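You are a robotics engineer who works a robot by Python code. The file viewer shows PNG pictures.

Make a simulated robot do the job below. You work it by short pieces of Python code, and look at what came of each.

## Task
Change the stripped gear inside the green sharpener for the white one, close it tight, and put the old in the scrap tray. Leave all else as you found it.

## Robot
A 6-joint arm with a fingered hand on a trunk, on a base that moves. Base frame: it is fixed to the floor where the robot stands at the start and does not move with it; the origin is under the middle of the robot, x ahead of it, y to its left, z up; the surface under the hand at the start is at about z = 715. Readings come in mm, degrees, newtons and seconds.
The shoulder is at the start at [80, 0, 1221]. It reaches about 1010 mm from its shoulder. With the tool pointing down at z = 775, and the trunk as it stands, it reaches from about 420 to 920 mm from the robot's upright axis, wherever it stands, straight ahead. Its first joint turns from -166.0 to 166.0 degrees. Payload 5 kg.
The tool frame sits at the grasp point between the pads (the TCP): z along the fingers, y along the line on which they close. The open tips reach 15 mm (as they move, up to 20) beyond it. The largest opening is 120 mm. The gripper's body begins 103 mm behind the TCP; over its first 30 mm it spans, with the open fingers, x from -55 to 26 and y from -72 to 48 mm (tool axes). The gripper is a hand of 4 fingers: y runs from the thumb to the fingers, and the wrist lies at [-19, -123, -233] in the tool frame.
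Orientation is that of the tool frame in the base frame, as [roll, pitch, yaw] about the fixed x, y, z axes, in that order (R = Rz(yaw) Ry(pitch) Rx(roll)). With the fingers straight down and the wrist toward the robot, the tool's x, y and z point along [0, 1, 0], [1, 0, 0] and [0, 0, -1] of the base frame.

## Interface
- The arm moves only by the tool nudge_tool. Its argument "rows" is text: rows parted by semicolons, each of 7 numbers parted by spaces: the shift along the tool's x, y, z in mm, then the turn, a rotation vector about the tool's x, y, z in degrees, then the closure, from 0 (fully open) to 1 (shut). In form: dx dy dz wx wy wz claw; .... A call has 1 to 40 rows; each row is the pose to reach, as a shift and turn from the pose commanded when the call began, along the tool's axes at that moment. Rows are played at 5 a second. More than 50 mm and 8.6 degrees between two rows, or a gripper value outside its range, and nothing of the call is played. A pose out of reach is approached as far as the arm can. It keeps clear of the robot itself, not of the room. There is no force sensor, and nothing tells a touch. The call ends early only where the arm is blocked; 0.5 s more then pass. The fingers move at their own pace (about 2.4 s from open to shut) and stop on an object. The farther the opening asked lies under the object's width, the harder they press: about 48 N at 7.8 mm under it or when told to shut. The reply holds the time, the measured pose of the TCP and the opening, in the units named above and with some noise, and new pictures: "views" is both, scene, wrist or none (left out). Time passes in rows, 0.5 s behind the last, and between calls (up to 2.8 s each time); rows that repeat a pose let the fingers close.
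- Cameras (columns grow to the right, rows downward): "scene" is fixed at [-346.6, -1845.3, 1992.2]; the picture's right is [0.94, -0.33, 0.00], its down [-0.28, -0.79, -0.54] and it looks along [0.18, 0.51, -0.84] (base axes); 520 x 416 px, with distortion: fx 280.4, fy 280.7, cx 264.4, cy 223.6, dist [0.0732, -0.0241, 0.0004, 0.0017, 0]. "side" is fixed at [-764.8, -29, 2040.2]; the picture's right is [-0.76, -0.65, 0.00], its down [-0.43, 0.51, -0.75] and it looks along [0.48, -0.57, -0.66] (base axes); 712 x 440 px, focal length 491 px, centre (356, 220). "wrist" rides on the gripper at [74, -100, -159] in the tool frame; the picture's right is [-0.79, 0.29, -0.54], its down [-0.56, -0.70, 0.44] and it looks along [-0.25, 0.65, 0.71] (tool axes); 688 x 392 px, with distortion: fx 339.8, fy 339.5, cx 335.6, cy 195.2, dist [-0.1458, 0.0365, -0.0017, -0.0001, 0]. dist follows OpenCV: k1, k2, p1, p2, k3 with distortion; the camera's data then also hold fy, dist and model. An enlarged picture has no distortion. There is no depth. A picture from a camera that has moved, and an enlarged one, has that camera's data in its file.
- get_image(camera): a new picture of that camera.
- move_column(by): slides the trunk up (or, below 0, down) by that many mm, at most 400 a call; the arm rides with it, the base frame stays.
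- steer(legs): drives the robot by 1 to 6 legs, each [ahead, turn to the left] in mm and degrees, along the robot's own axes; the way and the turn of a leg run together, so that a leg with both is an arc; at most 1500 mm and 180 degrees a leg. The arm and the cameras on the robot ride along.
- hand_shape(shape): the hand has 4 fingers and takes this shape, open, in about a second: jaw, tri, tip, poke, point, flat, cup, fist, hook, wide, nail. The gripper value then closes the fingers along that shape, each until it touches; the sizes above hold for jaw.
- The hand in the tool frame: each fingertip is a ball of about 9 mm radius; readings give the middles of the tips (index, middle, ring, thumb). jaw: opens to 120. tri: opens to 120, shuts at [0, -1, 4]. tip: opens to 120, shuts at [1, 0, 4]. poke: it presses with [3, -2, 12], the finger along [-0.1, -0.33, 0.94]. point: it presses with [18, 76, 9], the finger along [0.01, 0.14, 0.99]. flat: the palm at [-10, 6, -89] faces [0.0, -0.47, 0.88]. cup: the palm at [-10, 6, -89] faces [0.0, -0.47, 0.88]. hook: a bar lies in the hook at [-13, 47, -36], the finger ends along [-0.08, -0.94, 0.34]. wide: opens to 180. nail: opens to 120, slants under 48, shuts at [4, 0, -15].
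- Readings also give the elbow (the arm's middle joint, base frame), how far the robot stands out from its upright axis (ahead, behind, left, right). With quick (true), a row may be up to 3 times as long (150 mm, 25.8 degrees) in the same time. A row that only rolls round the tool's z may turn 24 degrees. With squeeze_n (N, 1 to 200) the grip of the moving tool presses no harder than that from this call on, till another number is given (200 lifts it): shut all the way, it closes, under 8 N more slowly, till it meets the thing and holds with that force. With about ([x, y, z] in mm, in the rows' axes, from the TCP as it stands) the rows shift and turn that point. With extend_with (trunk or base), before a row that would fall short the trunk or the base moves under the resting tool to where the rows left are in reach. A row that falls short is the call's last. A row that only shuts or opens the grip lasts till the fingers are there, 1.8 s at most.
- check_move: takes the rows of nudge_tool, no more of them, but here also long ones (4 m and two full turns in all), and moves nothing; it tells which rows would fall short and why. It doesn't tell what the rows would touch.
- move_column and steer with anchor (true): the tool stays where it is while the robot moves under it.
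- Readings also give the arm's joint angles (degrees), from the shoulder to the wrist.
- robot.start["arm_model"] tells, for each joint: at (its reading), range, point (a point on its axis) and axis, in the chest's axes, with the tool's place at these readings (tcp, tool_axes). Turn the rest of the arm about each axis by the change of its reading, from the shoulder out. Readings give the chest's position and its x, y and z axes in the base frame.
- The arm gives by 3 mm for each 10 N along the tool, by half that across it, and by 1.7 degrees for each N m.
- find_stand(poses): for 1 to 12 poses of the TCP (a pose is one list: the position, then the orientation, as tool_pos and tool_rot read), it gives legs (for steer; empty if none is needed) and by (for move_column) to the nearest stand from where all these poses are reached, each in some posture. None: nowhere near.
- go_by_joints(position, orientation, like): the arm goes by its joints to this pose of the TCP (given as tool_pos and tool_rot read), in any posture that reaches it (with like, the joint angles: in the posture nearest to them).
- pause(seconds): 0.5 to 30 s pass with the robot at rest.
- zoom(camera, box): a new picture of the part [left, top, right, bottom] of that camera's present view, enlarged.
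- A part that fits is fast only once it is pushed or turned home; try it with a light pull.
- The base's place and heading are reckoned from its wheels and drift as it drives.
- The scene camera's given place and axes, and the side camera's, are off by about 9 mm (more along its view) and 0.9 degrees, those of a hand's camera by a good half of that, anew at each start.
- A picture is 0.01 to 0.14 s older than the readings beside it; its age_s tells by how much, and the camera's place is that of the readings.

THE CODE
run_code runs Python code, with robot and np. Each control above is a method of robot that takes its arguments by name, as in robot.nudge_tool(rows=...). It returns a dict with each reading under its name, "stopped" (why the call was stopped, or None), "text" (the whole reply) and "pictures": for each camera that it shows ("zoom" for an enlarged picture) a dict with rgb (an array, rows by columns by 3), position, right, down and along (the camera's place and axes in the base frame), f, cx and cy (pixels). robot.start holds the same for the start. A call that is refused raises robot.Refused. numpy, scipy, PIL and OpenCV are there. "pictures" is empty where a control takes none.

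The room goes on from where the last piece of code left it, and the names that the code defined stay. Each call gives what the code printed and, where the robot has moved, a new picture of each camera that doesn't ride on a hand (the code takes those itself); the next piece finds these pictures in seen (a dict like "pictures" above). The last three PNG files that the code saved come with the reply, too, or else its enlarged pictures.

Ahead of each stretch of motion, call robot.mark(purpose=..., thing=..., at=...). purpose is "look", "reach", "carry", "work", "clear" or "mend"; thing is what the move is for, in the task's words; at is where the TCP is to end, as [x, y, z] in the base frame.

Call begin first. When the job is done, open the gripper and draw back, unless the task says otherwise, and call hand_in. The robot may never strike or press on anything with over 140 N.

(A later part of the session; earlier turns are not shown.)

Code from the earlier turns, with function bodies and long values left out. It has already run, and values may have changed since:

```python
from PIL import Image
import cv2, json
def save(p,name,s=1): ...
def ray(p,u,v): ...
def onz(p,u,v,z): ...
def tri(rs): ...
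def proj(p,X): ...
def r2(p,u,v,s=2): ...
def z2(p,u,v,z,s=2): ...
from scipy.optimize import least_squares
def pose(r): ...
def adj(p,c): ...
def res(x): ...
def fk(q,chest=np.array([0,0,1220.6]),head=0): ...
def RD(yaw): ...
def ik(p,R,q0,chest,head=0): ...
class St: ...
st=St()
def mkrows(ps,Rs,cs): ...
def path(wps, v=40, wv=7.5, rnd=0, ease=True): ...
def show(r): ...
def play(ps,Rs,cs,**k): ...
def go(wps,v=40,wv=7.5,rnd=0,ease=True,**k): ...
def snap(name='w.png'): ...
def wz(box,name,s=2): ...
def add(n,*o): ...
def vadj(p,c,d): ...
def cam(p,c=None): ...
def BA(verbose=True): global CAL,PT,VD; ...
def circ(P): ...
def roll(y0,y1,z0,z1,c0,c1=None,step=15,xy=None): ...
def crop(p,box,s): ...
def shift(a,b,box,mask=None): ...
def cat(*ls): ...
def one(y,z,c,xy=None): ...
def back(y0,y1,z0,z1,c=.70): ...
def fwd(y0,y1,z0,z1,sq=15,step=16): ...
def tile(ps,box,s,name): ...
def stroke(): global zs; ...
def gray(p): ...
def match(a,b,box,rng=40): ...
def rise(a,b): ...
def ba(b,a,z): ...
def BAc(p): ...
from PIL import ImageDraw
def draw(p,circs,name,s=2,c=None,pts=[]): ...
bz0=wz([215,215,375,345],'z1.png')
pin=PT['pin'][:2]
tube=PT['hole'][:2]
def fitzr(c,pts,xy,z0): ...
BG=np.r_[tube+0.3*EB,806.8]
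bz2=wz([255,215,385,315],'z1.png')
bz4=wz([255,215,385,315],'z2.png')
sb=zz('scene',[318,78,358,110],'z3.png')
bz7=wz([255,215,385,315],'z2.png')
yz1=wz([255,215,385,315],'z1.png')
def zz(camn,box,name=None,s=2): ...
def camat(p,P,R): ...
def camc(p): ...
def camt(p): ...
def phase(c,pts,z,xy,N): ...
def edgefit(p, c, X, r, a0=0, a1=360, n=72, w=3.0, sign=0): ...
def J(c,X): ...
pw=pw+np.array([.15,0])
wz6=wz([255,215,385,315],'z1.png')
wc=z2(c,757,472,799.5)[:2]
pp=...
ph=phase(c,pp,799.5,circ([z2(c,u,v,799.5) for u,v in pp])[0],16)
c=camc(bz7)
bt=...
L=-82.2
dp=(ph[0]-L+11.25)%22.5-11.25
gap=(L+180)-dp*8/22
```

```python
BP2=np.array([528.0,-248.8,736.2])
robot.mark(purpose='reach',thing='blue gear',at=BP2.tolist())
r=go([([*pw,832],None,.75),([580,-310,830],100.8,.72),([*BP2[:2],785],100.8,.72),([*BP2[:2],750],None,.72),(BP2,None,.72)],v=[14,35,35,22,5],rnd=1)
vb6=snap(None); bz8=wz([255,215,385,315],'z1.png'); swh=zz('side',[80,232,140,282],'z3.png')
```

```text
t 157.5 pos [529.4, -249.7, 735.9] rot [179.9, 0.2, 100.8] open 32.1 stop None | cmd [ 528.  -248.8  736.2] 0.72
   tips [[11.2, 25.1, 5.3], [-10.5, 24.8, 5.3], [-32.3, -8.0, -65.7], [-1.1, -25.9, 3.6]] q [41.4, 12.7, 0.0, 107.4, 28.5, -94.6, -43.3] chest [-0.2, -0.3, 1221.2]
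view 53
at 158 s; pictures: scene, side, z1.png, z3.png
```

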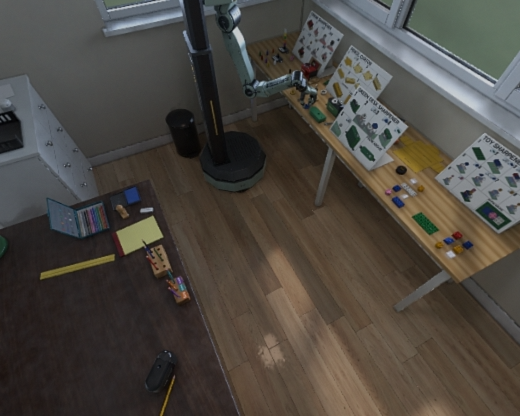

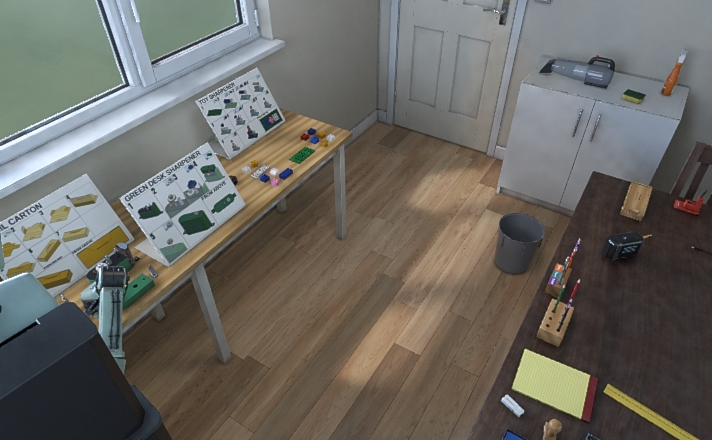

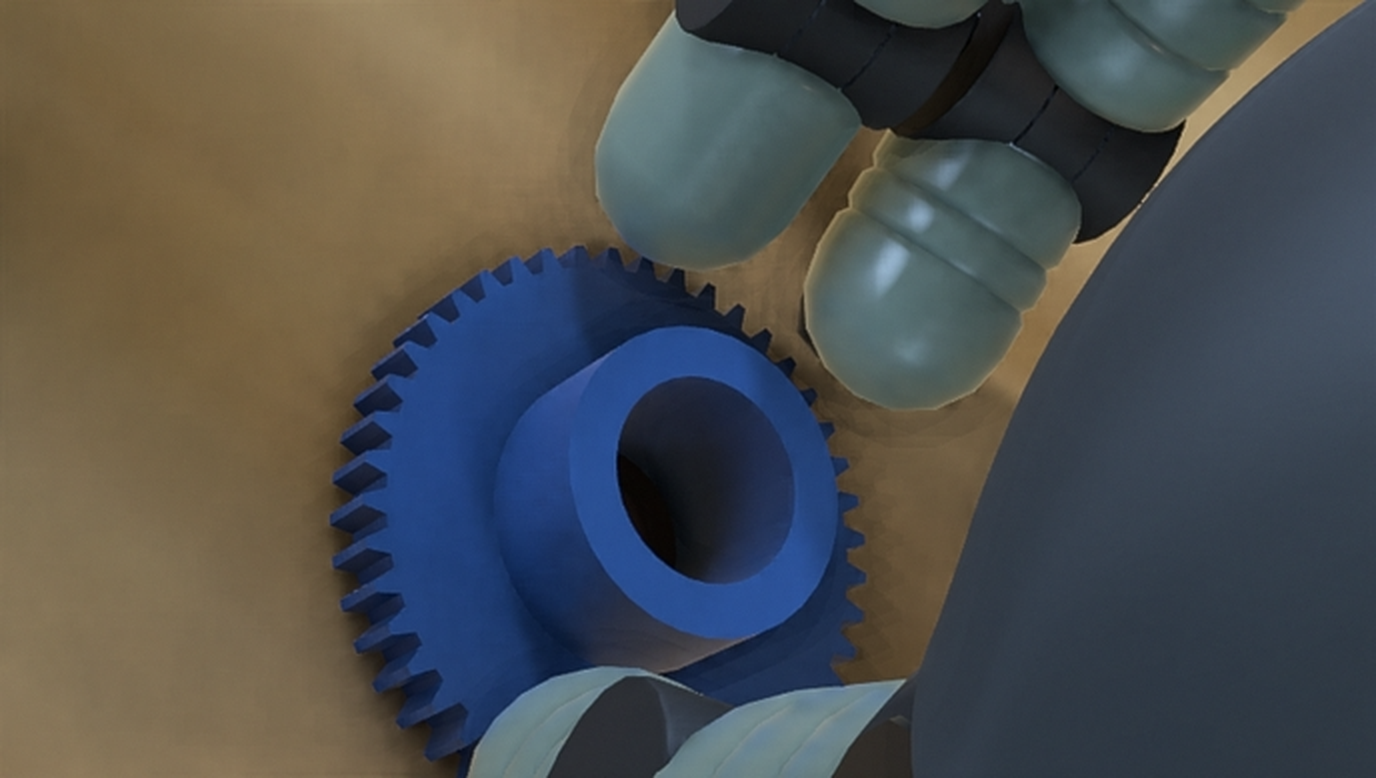

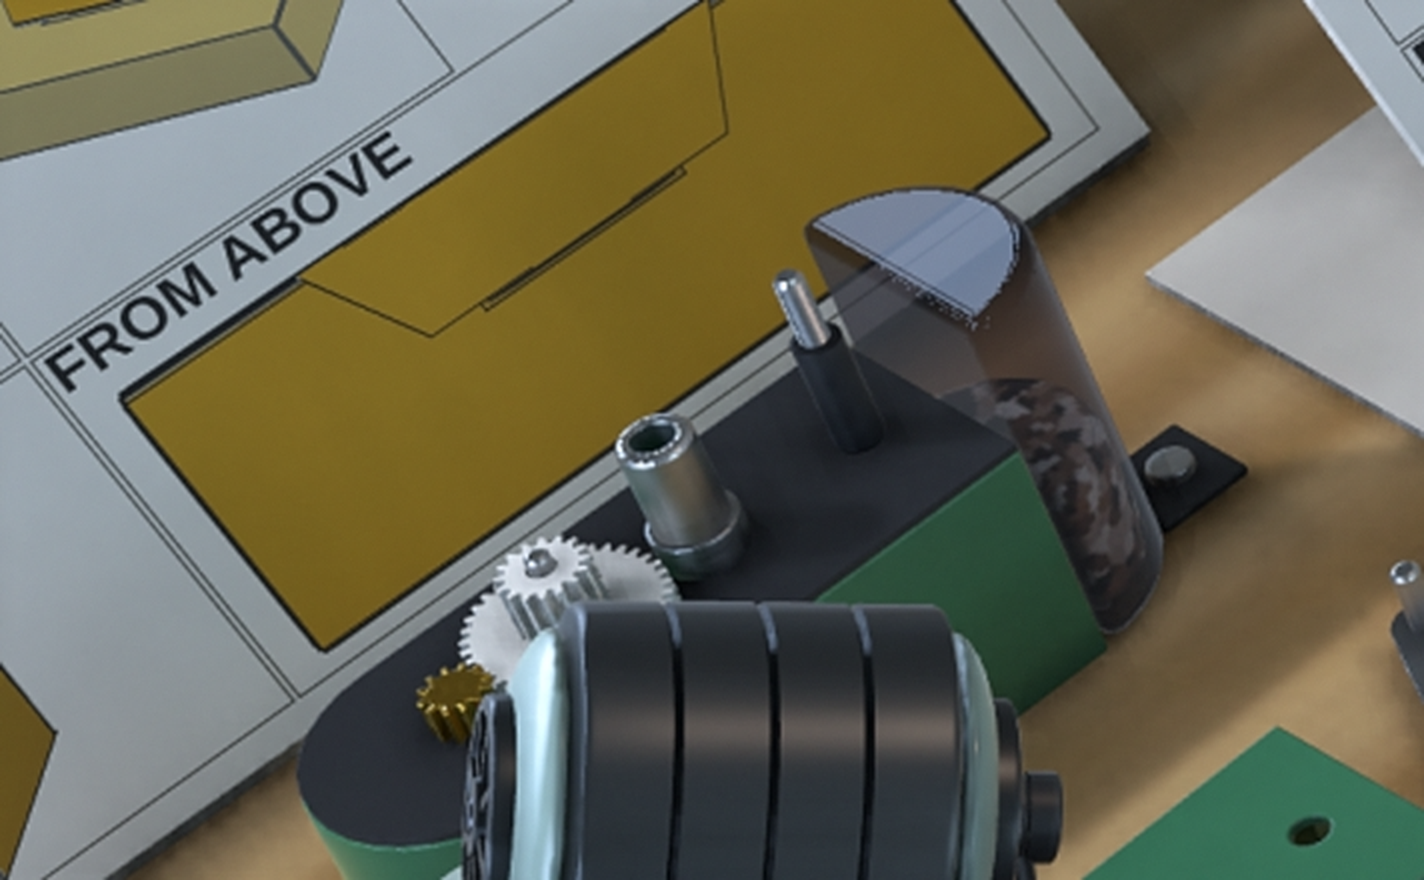

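```python
c=camc(bz8); d=z2(c,706,480,734)-z2(c,728,480,734); print(d)
r=play([st.p+d,st.p+d],[st.R]*2,[.76,1.],squeeze_n=12); vb7=snap(None); bz9=wz([255,215,385,315],'z2.png')
robot.mark(purpose='carry',thing='blue gear, onto its tube',at=BG.tolist())
r=go([([*st.p[:2],770],None,None),([560,-300,835],None,None),([660,-360,850],97.4,None),([692,-371,847],97.4,None),([*BG[:2],840],97.4,None)],v=[16,35,35,22,3.5],rnd=1)
vb8=snap(None); bz10=wz([255,215,385,315],'z1.png'); sb10=zz('scene',[318,78,358,110],'z3.png')
```

```text
[-1.3  1.5  0. ]
t 159.2 pos [528.5, -247.6, 736.8] rot [179.8, 0.2, 100.8] open 17.2 stop None | cmd [ 526.7 -247.3  736.2] 1.0
   tips [[11.8, 14.7, 5.2], [-12.2, 16.8, 4.3], [-32.9, -8.2, -71.1], [0.8, -18.4, 2.8]] q [41.3, 12.5, 0.0, 107.7, 28.5, -94.6, -43.2] chest [-0.2, -0.2, 1221.2]
view 54
t 162.4 pos [694.4, -373.0, 839.6] rot [-179.8, -0.2, 97.7] open 16.2 stop None | cmd [ 695.  -372.2  840. ] 1.0
   tips [[12.2, 14.3, 4.9], [-11.6, 16.4, 4.5], [-33.9, -5.2, -78.1], [-0.6, -18.3, 3.0]] q [39.5, 45.6, 0.0, 69.5, 26.2, -88.3, -41.5] chest [-0.2, -0.3, 1221.2]
view 55
at 162 s; pictures: scene, side, z2.png, z1.png, z3.png
```

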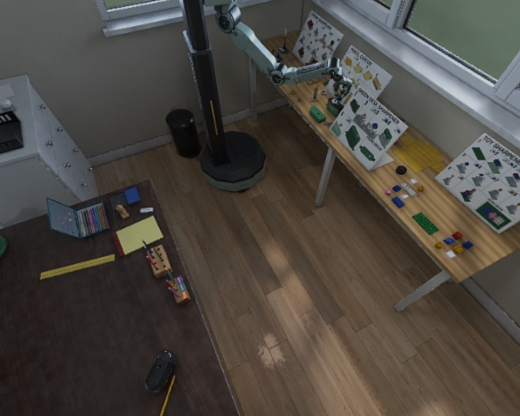

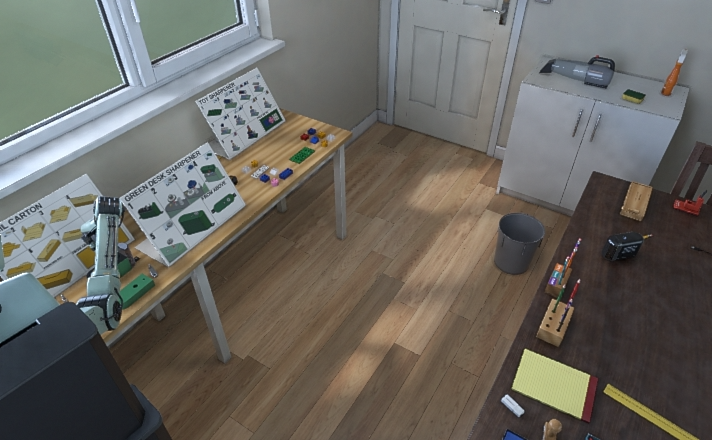

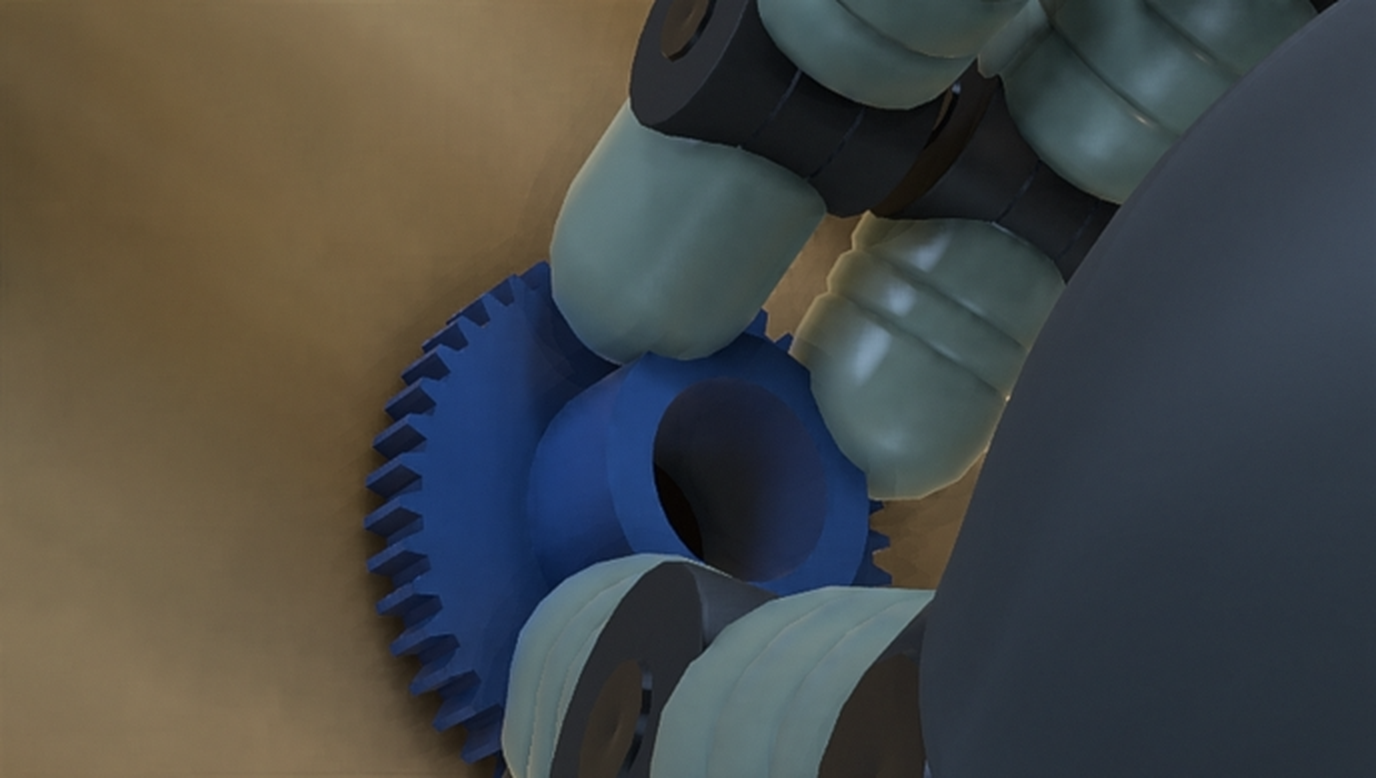

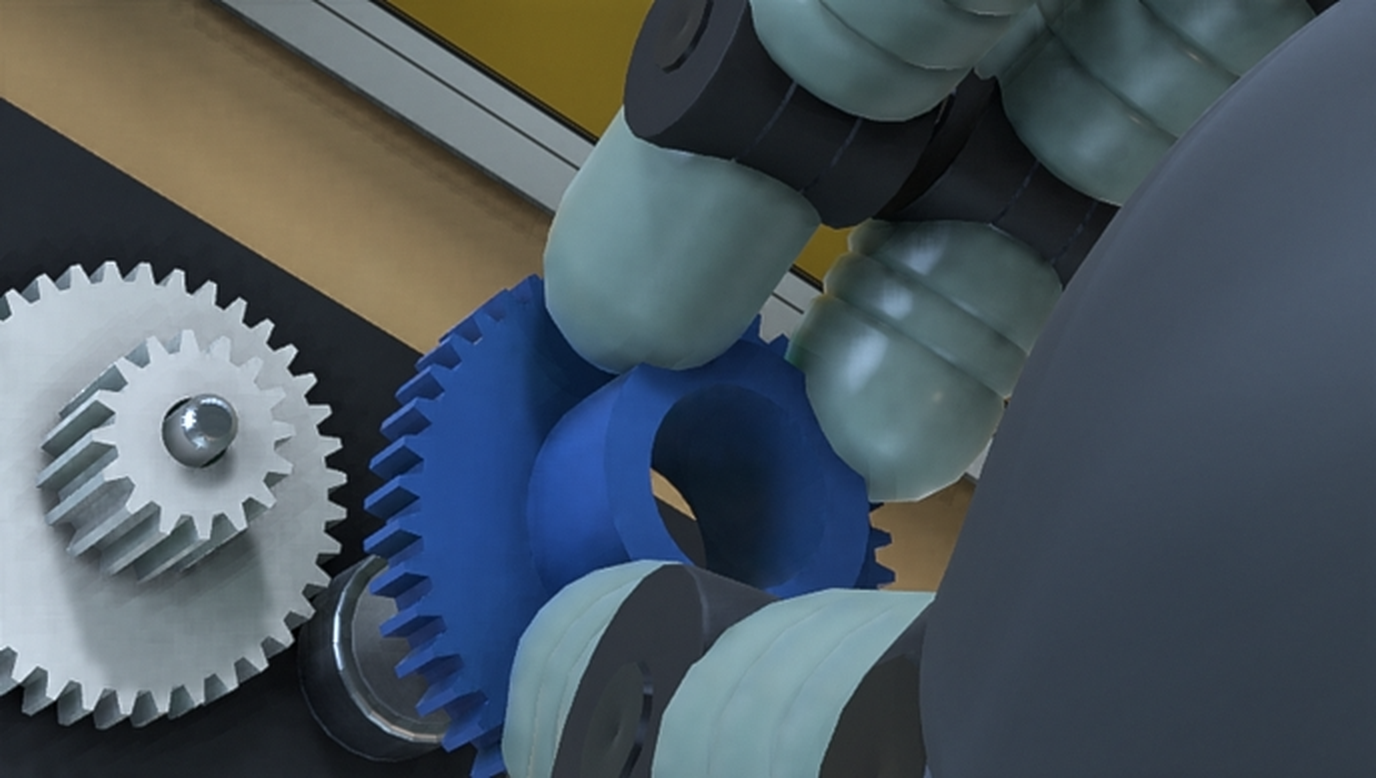

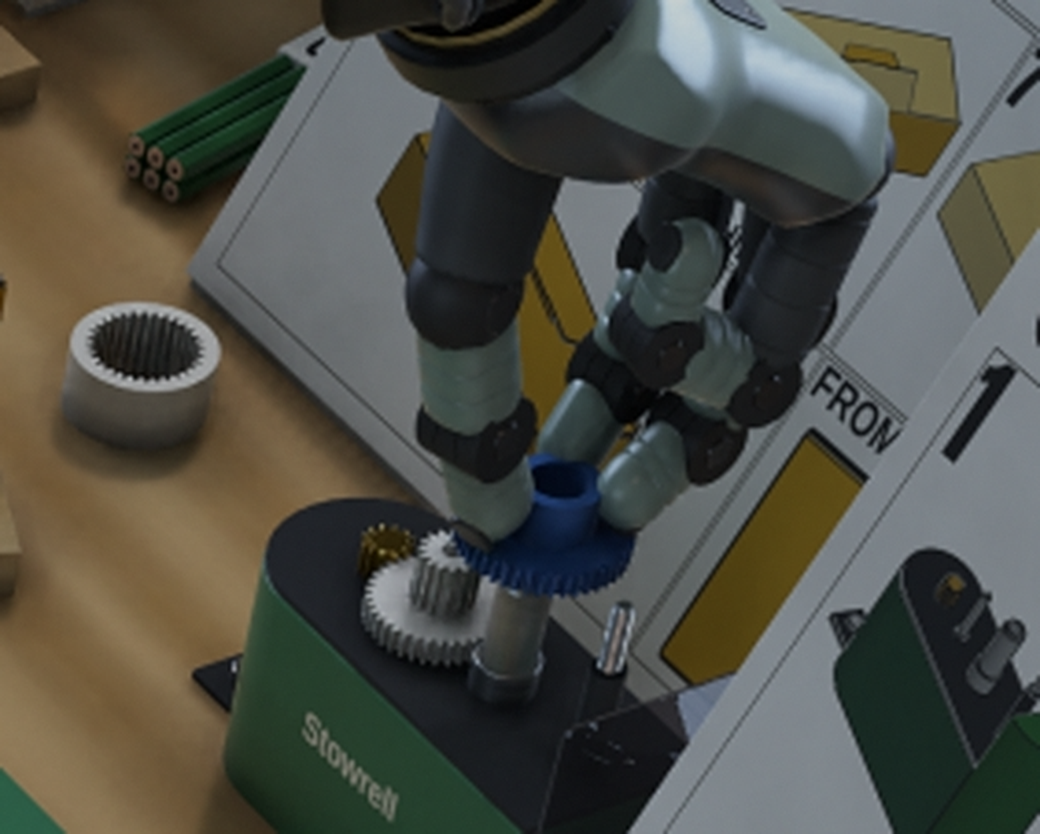

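```python
s1,q1=match(bz4,bz10,(84,202,118,238),25); s1b,q1b=match(bz4,bz10,(150,330,180,385),25); s2,q2=match(bz4,bz10,(298,186,400,282),25); s3,q3=match(sb,sb10,(265,226,300,298),10); s4,q4=match(sb,sb10,(240,275,320,300),10)
print(s1,q1,s1b,q1b,s2,q2,s3,q3,s4,q4)
cw=camc(bz4);cs_=cam(sb);Xg=np.r_[tube,838]
dcam=-np.linalg.pinv(J(cw,np.r_[pin,802.7]))@s1;Jg=J(cw,Xg)
A=np.vstack([Jg/.5,J(cs_,Xg)/.4]);b=np.r_[(s2+Jg@dcam)/.5,s3/.4]
d=np.linalg.lstsq(A,b,rcond=None)[0];print('now - ref',np.round(d,2).tolist(),(A@d-b))
c=camc(bz4);print('ref bore',z2(c,727,481,838),'pin',z2(c,210,432,802.7),'tube-pin',tube-pin)
c=camc(bz10);bc=z2(c,727+2*s2[0],481+2*s2[1],838);print('now bore',bc,'pin',z2(c,210+2*s1[0],432+2*s1[1],802.7))
tile([bz4,bz10],(170,125,300,389),3,'z1.png')
T=[(414,397),(404,443),(398,486),(397,531),(402,574),(413,616),(427,656),(450,697),(431,364),(452,336),(876,505),(890,540),(894,578)]
print(phase(c,T,826.2,bc[:2],44))
```

```text
[ 1.2 -7. ] 0.8412309288978577 [ 1.  -5.9] 0.9949623942375183 [ 2.3 -0.9] 0.8581774234771729 [0.3 1.7] 0.9672885537147522 [0.9 1.2] 0.944813072681427
now - ref [-0.43, -0.87, -0.46] [ 0.4 -0.3 -1.1  0.6]
ref bore [ 695.6 -371.8  838. ] pin [ 690.5 -342.3  802.7] tube-pin [  4.7 -30.1]
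now bore [ 696.  -372.1  838. ] pin [ 691.6 -341.8  802.7]
(5.68, np.float64(0.47), [101.8, 111.6, 120.3, 129.0, 137.1, 145.0, 152.6, 161.0, 93.7, 85.7, -49.8, -57.2, -65.1], [22.3, 22.1, 22.3, 22.5, 22.7, 22.8, 23.1, 23.2, 22.2, 22.0, 22.2, 23.1, 23.3])
at 162 s; pictures: z1.png
```

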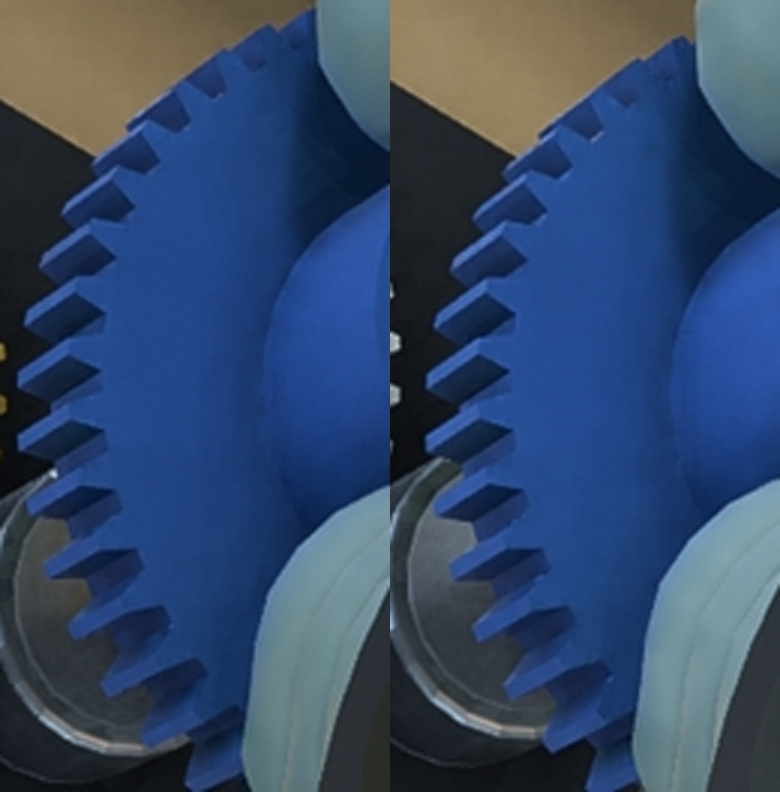

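```python
s2=np.array([6.2,3.0]);s3=np.array([.9,1.5]);s1=np.array([1.2,-6.8])
dcam=-np.linalg.pinv(J(cw,np.r_[pin,802.7]))@s1
b=np.r_[(s2+Jg@dcam)/.5,s3/.4]
d=np.linalg.lstsq(A,b,rcond=None)[0];print('now - ref',np.round(d,2).tolist(),(A@d-b))
c=camc(bz10);bc=z2(c,739.4,487,837.7);pc=z2(c,212.4,418.4,802.7);print('now bore',bc,'tube',pc[:2]+[4.1,-30.1])
T=[(2*(170+(u-390)/3),2*(125+v/3)) for u,v in [(551,131),(525,177),(505,225),(489,282),(482,342),(480,404),(489,466),(504,530),(525,592),(554,652)]]
for z in [825.5,826,826.5]:print(phase(c,T,z,bc[:2],44))
Bt=[(2*(170+(u-390)/3),2*(125+v/3)) for u,v in [(503,172),(474,218),(452,269),(436,325),(428,385),(427,446),(436,509),(452,572),(474,633),(506,692),(546,747)]]
for z in [819.5,820,820.5]:print(phase(c,Bt,z,bc[:2],44))
c=camc(bz4);Br=[(2*(170+(u)/3),2*(125+v/3)) for u,v in [(93,164),(62,213),(40,264),(25,322),(18,382),(18,443),(28,506),(46,570),(72,631),(104,688),(143,740)]]
print('ref',phase(c,Br,820.3,z2(c,727,481,838)[:2],44))
```

```text
now - ref [-0.79, -1.53, 0.04] [ 0.7 -0.7 -2.2  1.1]
now bore [ 696.1 -373.   837.7] tube [ 695.7 -371.9]
(2.49, np.float64(0.85), [85.9, 93.6, 100.9, 109.0, 117.0, 125.0, 132.9, 141.0, 149.1, 157.2], [23.0, 22.9, 22.8, 22.7, 22.6, 22.6, 22.5, 22.5, 22.6, 22.7])
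(2.83, np.float64(0.74), [86.6, 94.3, 101.6, 109.6, 117.5, 125.4, 133.1, 141.2, 149.1, 157.1], [23.1, 23.0, 22.9, 22.9, 22.8, 22.9, 22.8, 22.8, 22.9, 23.0])
(3.16, np.float64(0.6), [87.4, 95.0, 102.2, 110.1, 117.9, 125.7, 133.4, 141.3, 149.1, 157.0], [23.2, 23.1, 23.1, 23.1, 23.0, 23.1, 23.0, 23.0, 23.2, 23.2])
(3.88, np.float64(0.96), [86.3, 94.4, 102.4, 110.4, 118.5, 126.4, 134.5, 142.6, 150.7, 159.0, 167.5], [22.7, 22.7, 22.7, 22.7, 22.7, 22.8, 22.7, 22.7, 22.8, 22.8, 22.9])
(4.17, np.float64(0.88), [87.1, 95.1, 103.0, 110.9, 118.9, 126.8, 134.7, 142.7, 150.7, 158.8, 167.2], [22.8, 22.9, 22.9, 22.9, 23.0, 23.0, 23.0, 23.0, 23.1, 23.1, 23.1])
(4.44, np.float64(0.75), [87.8, 95.8, 103.6, 111.5, 119.3, 127.1, 134.9, 142.8, 150.6, 158.7, 167.0], [22.9, 23.0, 23.1, 23.1, 23.2, 23.3, 23.2, 23.2, 23.3, 23.4, 23.4])
ref (4.94, np.float64(0.94), [87.2, 95.8, 103.6, 111.7, 119.7, 127.5, 135.4, 143.7, 151.8, 159.9, 168.0], [22.8, 22.9, 22.9, 22.9, 22.9, 22.9, 22.9, 22.8, 22.8, 22.8, 22.8])
at 162 s; pictures: none, as the robot has not moved
```

```python
pb=BG[:2]+np.array([-.3,1.1])
r=go([([*pb,833],101.5,None),([*pb,822.5],101.5,None)],v=[2.5,3]); vb9=snap(None); bz11=wz([255,215,385,315],'z1.png'); bz11b=wz([262,232,332,292],'z2.png')
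```

```text
t 164.1 pos [693.7, -371.3, 821.8] rot [-179.9, -0.2, 101.3] open 16.2 stop None | cmd [ 694.7 -371.1  822.5] 1.0
   tips [[12.2, 14.3, 4.9], [-11.6, 16.4, 4.5], [-33.9, -5.2, -78.1], [-0.6, -18.3, 3.0]] q [39.8, 45.8, 0.0, 66.2, 28.0, -87.3, -46.1] chest [-0.3, -0.3, 1221.2]
view 56
at 164 s; pictures: scene, side, z1.png, z2.png
```

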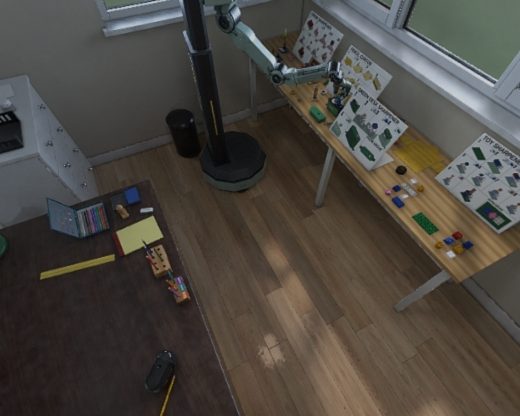

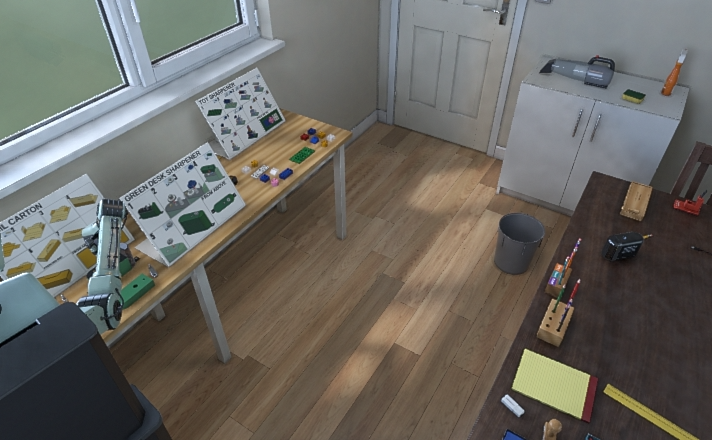

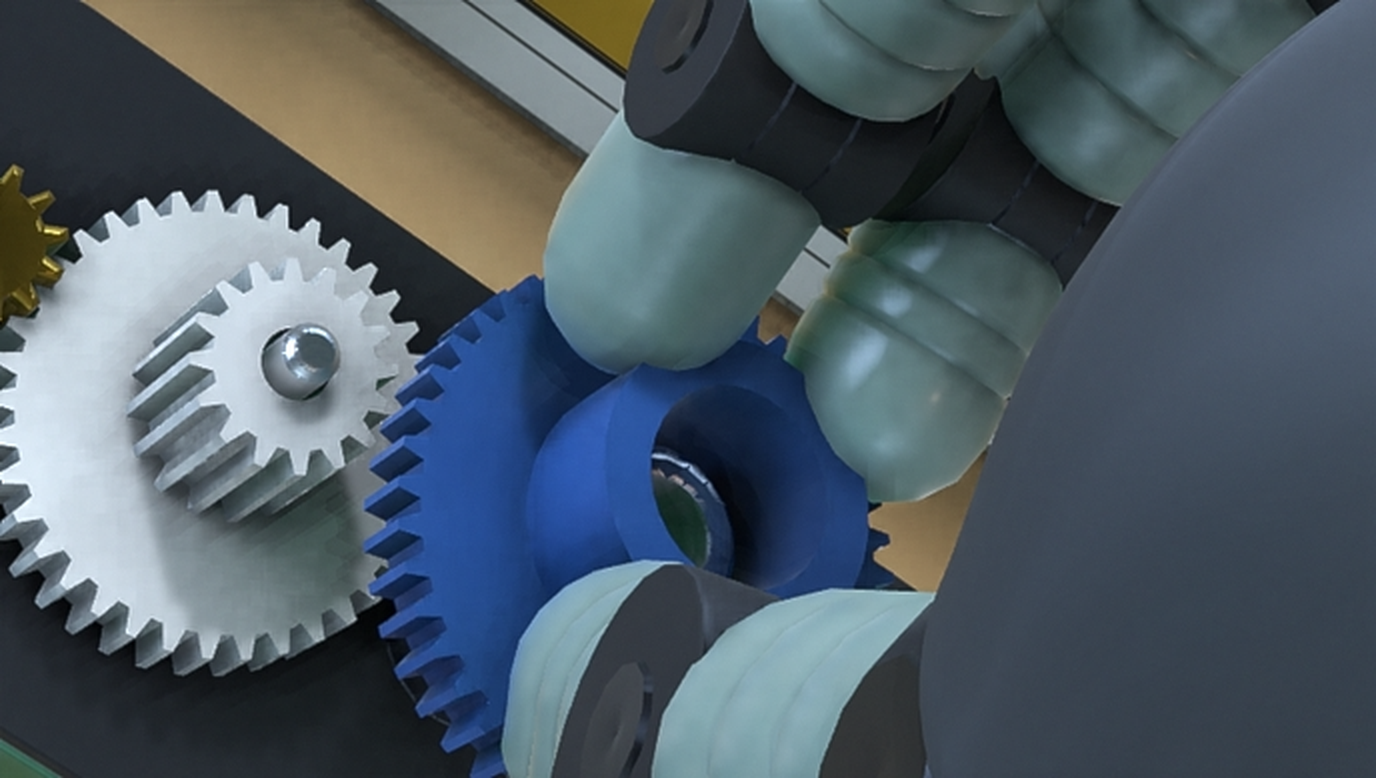

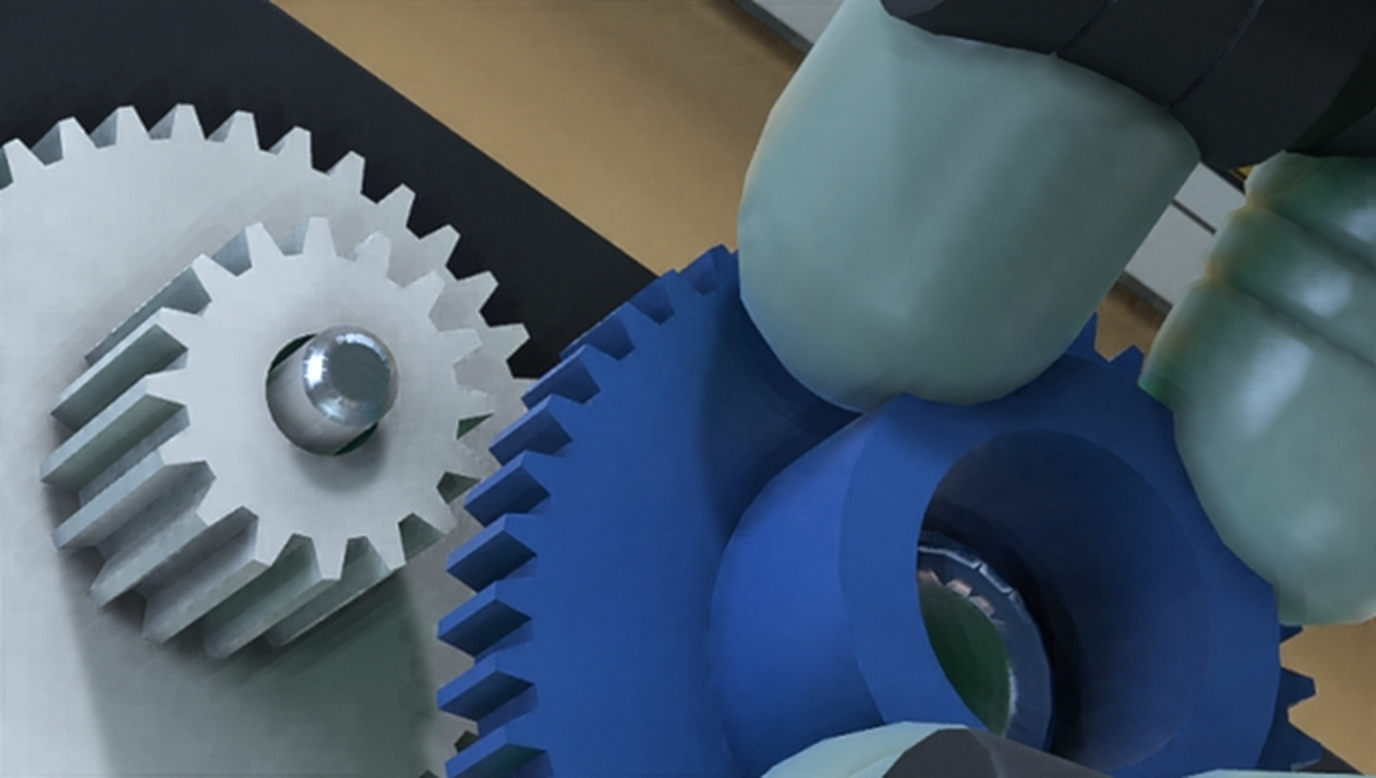

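```python
c=camc(bz11b); pc=z2(c,322,394,799.5)[:2]
pp=[(318,217),(254,224),(199,259),(161,312),(148,382),(162,454),(203,520),(262,564),(330,579),(397,566),(452,527),(381,234),(438,277)]
cc=circ([z2(c,u,v,799.5) for u,v in pp]);print(pc,cc[:2],phase(c,pp,799.5,cc[0],16))
Bt=[(523,402),(492,449),(466,504),(448,566),(439,630),(439,699),(449,769)]
tc=cc[0]+[4.1,-30.1]
for z in [801,801.5,802,802.5,803]: print(z,phase(c,Bt,z,tc,44))
cb=camc(bz11); print(z2(cb,739.4,487,820.2),tc)
P=[z2(c,u,v,802) for u,v in Bt]; P=[np.r_[p[:2],799.5] for p in P]
im=Image.fromarray(cv2.convertScaleAbs(bz11b['rgb'].astype(np.uint8)[150:310,180:300],alpha=1.1)).resize((840,1120),Image.LANCZOS);d=ImageDraw.Draw(im)
for p in P:
    u=(proj(c,p)[0]-[180,150]+.5)*7;d.ellipse([u[0]-4,u[1]-4,u[0]+4,u[1]+4],fill=(255,0,0))
for k in range(16):
    a=np.radians(17.26+22.5*k);u=(proj(c,[*(cc[0]+8.85*np.array([np.cos(a),np.sin(a)])),799.5])[0]-[180,150]+.5)*7;d.ellipse([u[0]-4,u[1]-4,u[0]+4,u[1]+4],fill=(0,200,0))
im.save('z1.png')
```

```text
[ 690.  -341.8] (array([ 690.1, -341.9]), np.float64(8.826444717264923)) (17.17, np.float64(0.99), [39.9, 61.7, 84.2, 106.2, 129.1, 151.7, 175.1, -162.6, -140.6, -117.9, -94.7, 18.3, -4.7], [8.9, 8.9, 8.8, 8.8, 8.8, 8.8, 8.9, 8.9, 8.8, 8.8, 8.8, 8.9, 8.8])
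801 (3.24, np.float64(0.97), [85.4, 93.0, 101.1, 109.4, 117.5, 126.1, 134.7], [22.6, 22.4, 22.2, 21.9, 21.6, 21.3, 21.0])
801.5 (3.79, np.float64(0.98), [86.2, 93.8, 101.8, 110.0, 118.0, 126.5, 135.0], [22.6, 22.5, 22.3, 22.1, 21.8, 21.6, 21.3])
802 (4.34, np.float64(0.97), [86.9, 94.5, 102.4, 110.6, 118.5, 126.8, 135.3], [22.7, 22.6, 22.4, 22.2, 22.0, 21.8, 21.5])
802.5 (4.87, np.float64(0.94), [87.7, 95.2, 103.0, 111.1, 119.0, 127.2, 135.5], [22.8, 22.7, 22.6, 22.4, 22.2, 22.0, 21.8])
803 (5.39, np.float64(0.9), [88.4, 95.9, 103.7, 111.7, 119.5, 127.6, 135.8], [22.9, 22.8, 22.7, 22.6, 22.5, 22.3, 22.0])
[ 695.8 -371.8  820.2] [ 694.2 -372. ]
at 164 s; pictures: z1.png
```

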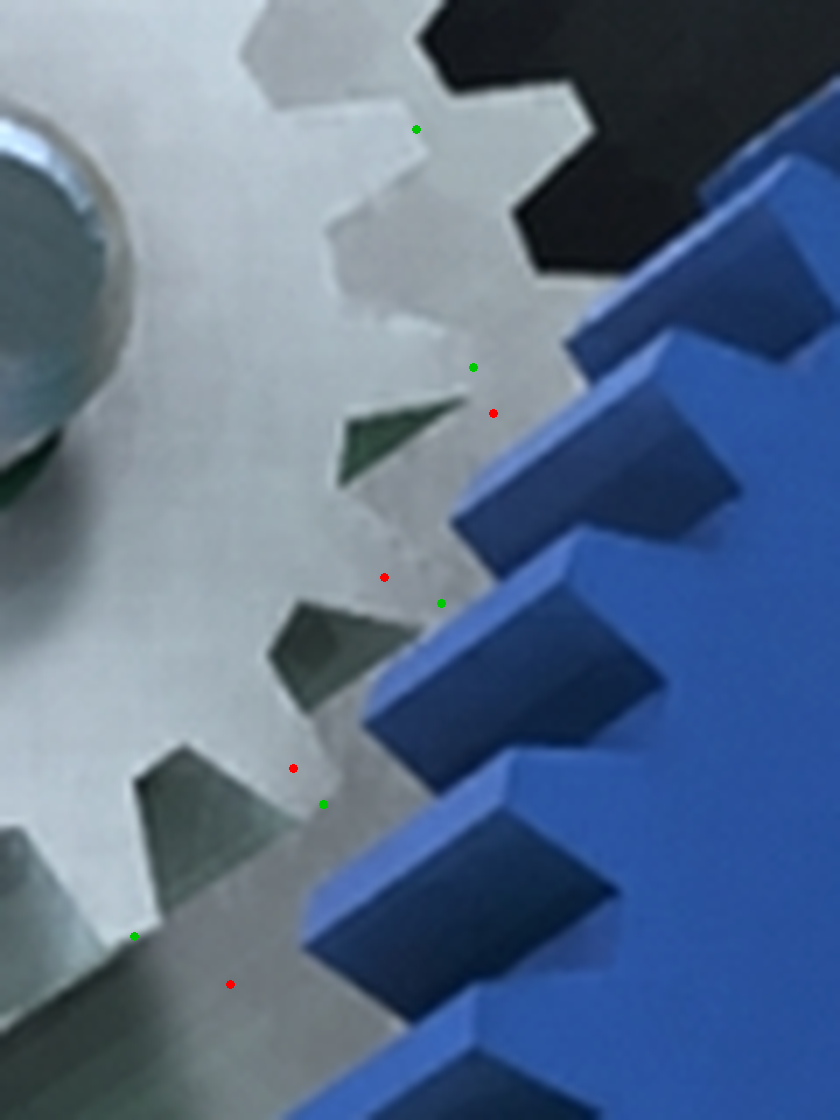

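```python
c=camc(bz2);print('seated: pin',z2(c,379,300,802.7),'tube',z2(c,757,478,809.6),'hub',z2(c,717,498,804.3),'ypinion',z2(c,357,320,799.5))
c=camc(bz0);print('bz0: pin',z2(c,460,327,802.7),'tube',z2(c,714,439,809.6))
c=camc(bz11b)
print('pin',z2(c,358,371,802.7))
inner=[(918,583),(960,600),(990,630),(1006,680),(1005,725)]
c0=camc(bz2);print('tube inner r',circ([z2(c0,u,v,809.0) for u,v in [(708,470),(752,414),(803,480),(765,537)]])[:2])
for z in [808,809,810]: 
    P=np.array([z2(c,u,v,z)[:2] for u,v in inner]); s=least_squares(lambda x:np.linalg.norm(P-x,axis=1)-4.3,[695,-372]);print(z,s.x,s.fun)
bore=[(918,560),(935,480),(975,443),(1040,432),(1100,448),(1160,490),(1200,570),(1208,640),(935,660),(965,715)]
for z in [819,820,821,822]: print(z,circ([z2(c,u,v,z) for u,v in bore])[:2])
Tt=[(556,395),(528,454),(508,517),(497,584),(494,654),(500,730)]
for z in [807,808,809,810]: print(z,phase(c,Tt,z,z2(cb,739.4,487,z+12)[:2],44))
```

```text
seated: pin [ 690.4 -342.   802.7] tube [ 694.4 -372.   809.6] hub [ 694.2 -371.9  804.3] ypinion [ 689.9 -342.   799.5]
bz0: pin [ 691.8 -341.2  802.7] tube [ 696.4 -371.5  809.6]
pin [ 690.4 -342.   802.7]
tube inner r (array([ 695. , -372.1]), np.float64(4.447962655934107))
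808 [ 695.7 -372.1] [ 0.2 -0.1 -0.  -0.1  0.2]
809 [ 695.  -371.8] [ 0.2 -0.1 -0.  -0.1  0.2]
810 [ 694.4 -371.5] [ 0.2 -0.1 -0.  -0.1  0.2]
819 (array([ 696.7, -372.2]), np.float64(8.017671422077592))
820 (array([ 696. , -371.9]), np.float64(7.9686793448941655))
821 (array([ 695.4, -371.5]), np.float64(7.919687267621295))
822 (array([ 694.7, -371.2]), np.float64(7.870695190440346))
807 (6.9, np.float64(1.0), [96.8, 105.2, 113.4, 121.4, 129.4, 137.9], [22.9, 22.9, 23.0, 23.0, 23.1, 23.3])
808 (6.83, np.float64(1.0), [96.7, 105.1, 113.3, 121.3, 129.4, 137.8], [22.7, 22.7, 22.8, 22.9, 22.9, 23.1])
809 (6.75, np.float64(1.0), [96.6, 105.0, 113.2, 121.3, 129.3, 137.8], [22.6, 22.6, 22.6, 22.7, 22.8, 22.9])
810 (6.68, np.float64(1.0), [96.5, 104.9, 113.1, 121.2, 129.3, 137.8], [22.4, 22.4, 22.5, 22.5, 22.6, 22.7])
at 164 s; pictures: none, as the robot has not moved
```

```python
r=go([([*pb,820],103,None),([*pb,814],103,None)],v=[1.3,1.6]); vb10=snap(None); bz12=wz([262,232,332,292],'z2.png')
```

```text
t 166.1 pos [694.5, -372.3, 813.1] rot [-179.8, -0.2, 103.3] open 15.7 stop None | cmd [ 694.7 -371.1  814. ] 1.0
   tips [[11.4, 13.7, 4.4], [-11.6, 16.4, 4.5], [-33.9, -5.2, -78.1], [1.4, -18.8, 2.6]] q [39.9, 46.0, 0.0, 64.2, 28.8, -86.6, -48.6] chest [-0.2, -0.3, 1221.2]
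view 57
at 166 s; pictures: scene, side, z2.png
```

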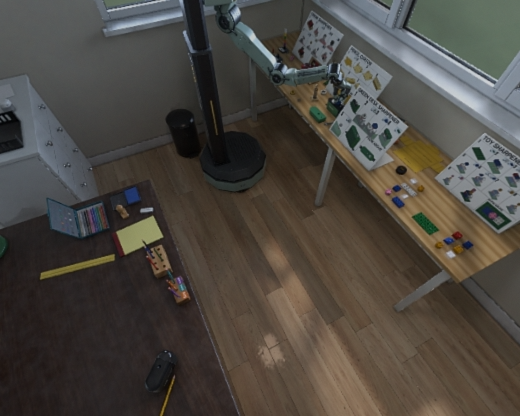

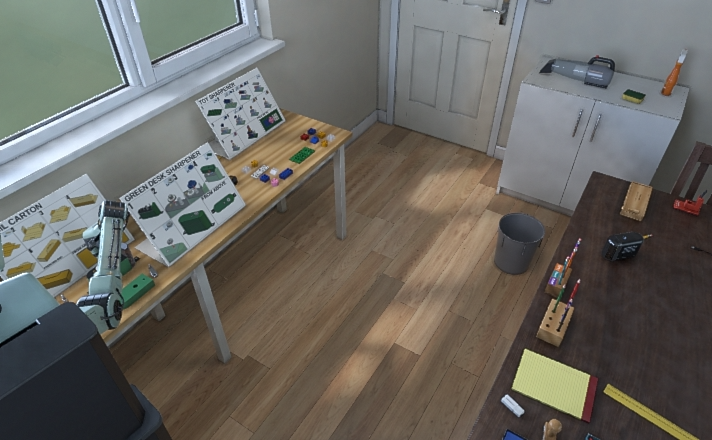

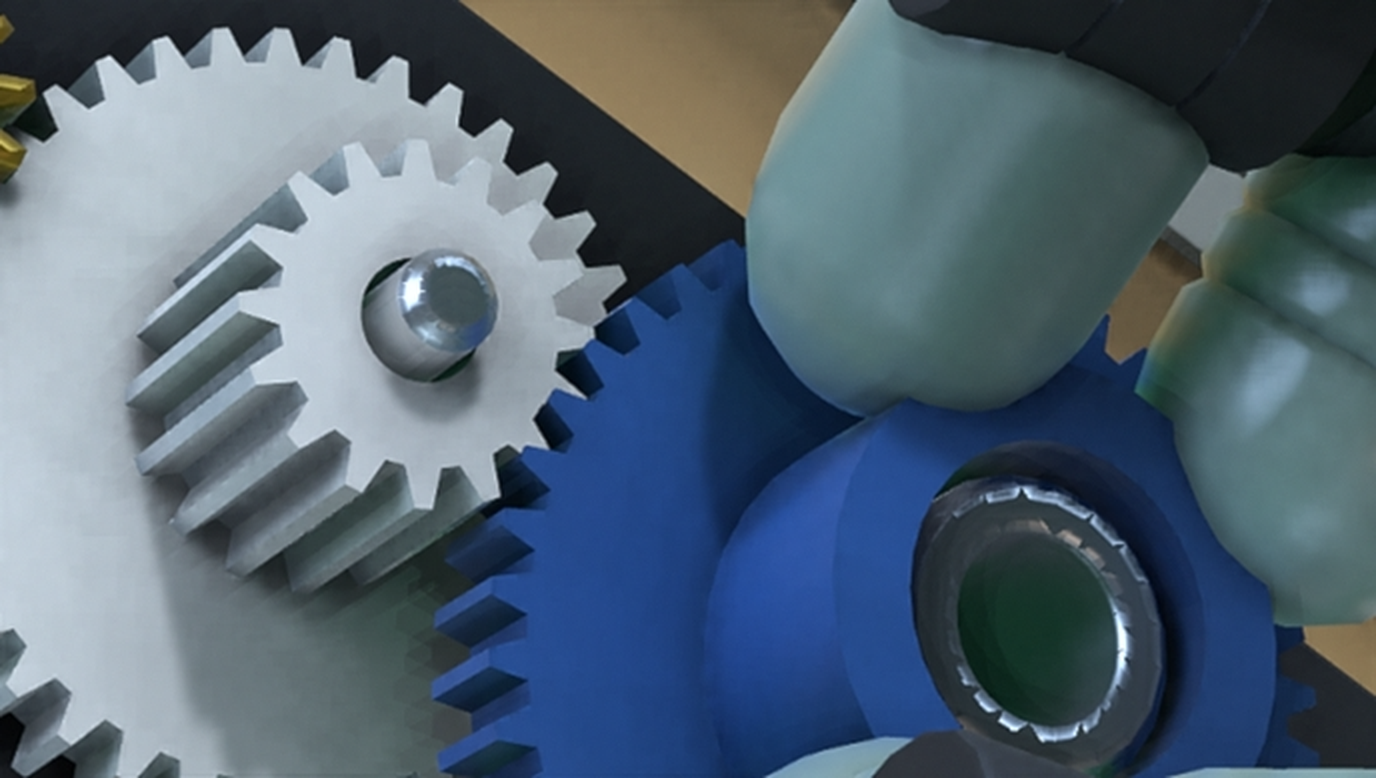

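```python
r=go([([*pb,804.6],None,None)],v=2.2)
robot.mark(purpose='clear',thing='blue gear',at=[*pb,806.8])
r=play([np.r_[pb,806.5]],[st.R],[.72]); vb11=snap(None); bz13=wz([255,215,385,315],'z1.png')
tile([bz2,bz13],(160,120,450,350),2.6,'z2.png')
```

```text
t 167.8 pos [693.5, -370.5, 807.5] rot [-179.9, -0.1, 103.2] open 15.3 stop None | cmd [ 694.7 -371.1  804.6] 1.0
   tips [[11.4, 13.7, 4.4], [-11.6, 16.4, 4.5], [-33.9, -5.2, -78.1], [-0.5, -18.5, 3.2]] q [39.9, 45.6, 0.0, 63.6, 28.8, -85.6, -49.1] chest [0.2, 0.1, 1221.6]
t 168.5 pos [693.4, -370.5, 807.6] rot [-179.8, -0.2, 103.3] open 18.2 stop None | cmd [ 694.7 -371.1  806.5] 0.72
   tips [[10.7, 16.4, 4.6], [-10.6, 18.4, 5.3], [-33.9, -5.2, -78.1], [0.8, -21.7, 4.3]] q [39.9, 45.7, 0.0, 63.7, 28.8, -85.8, -49.1] chest [-0.3, -0.8, 1220.2]
view 58
at 169 s; pictures: scene, side, z1.png, z2.png
```

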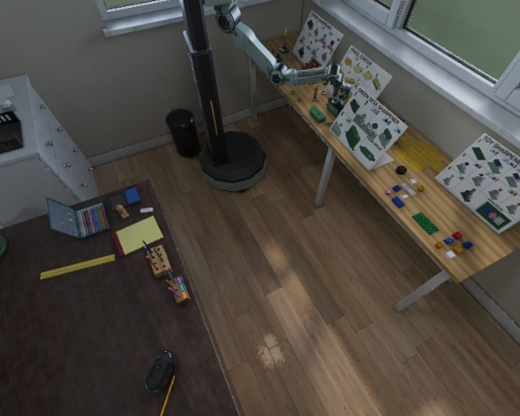

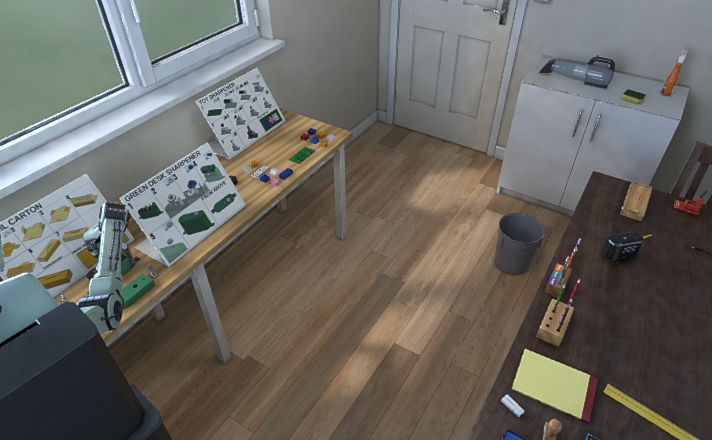

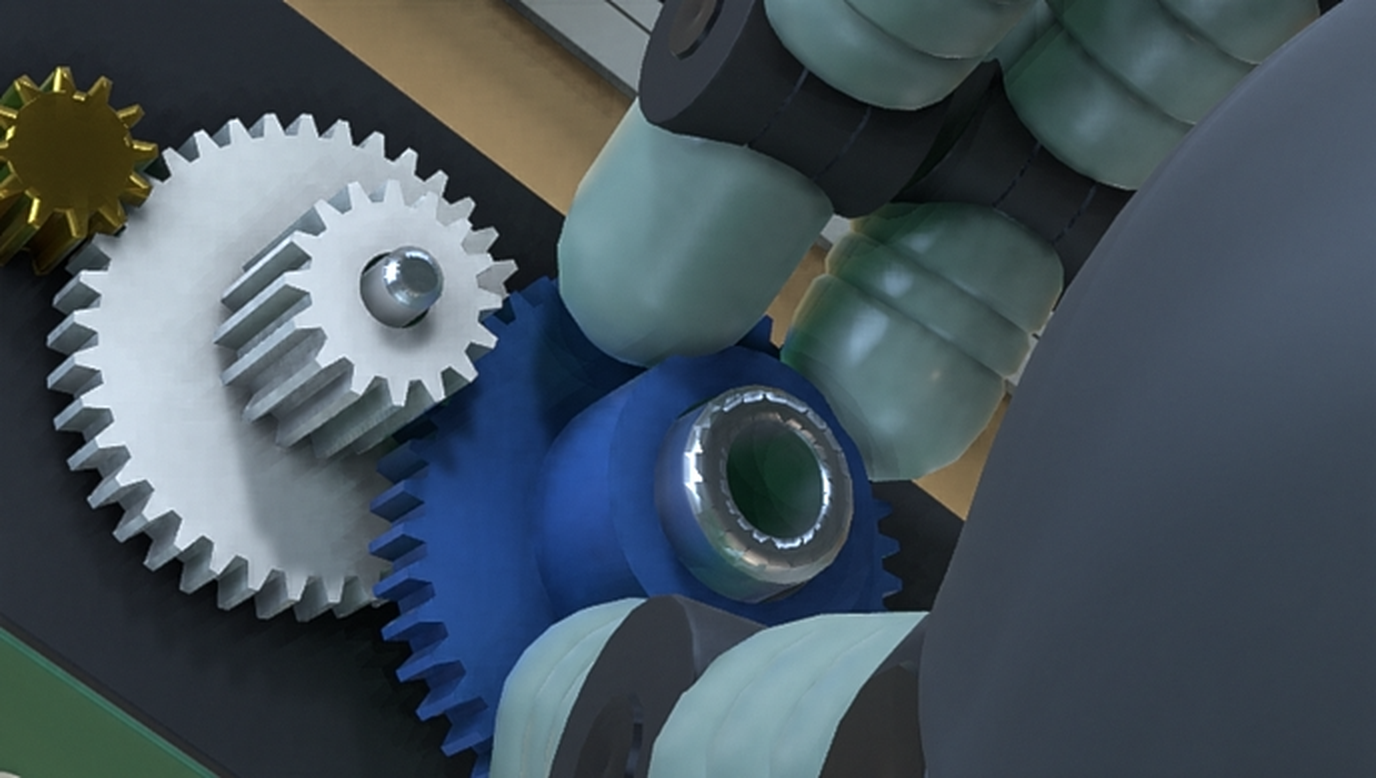

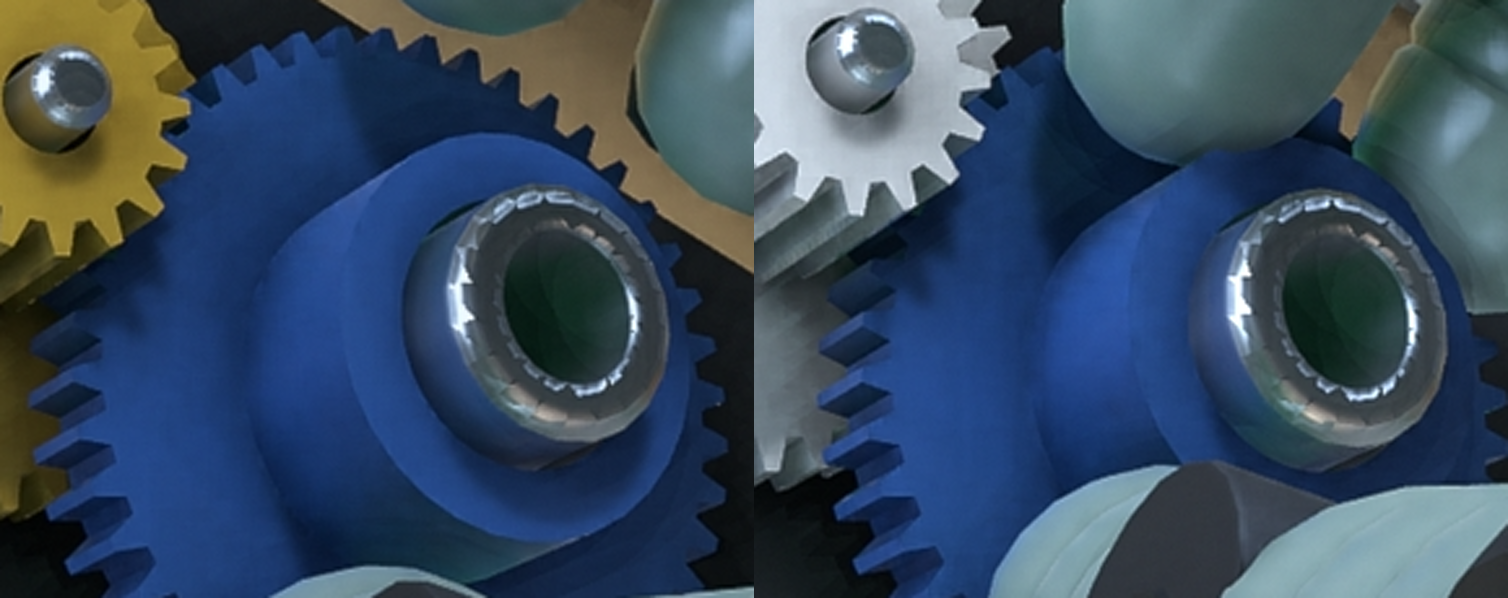

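```python
bz14=wz([255,215,385,315],'z1.png')
tile([bz2,bz14],(160,120,450,350),2.6,'z2.png')
```

```text
at 169 s; pictures: z1.png, z2.png
```

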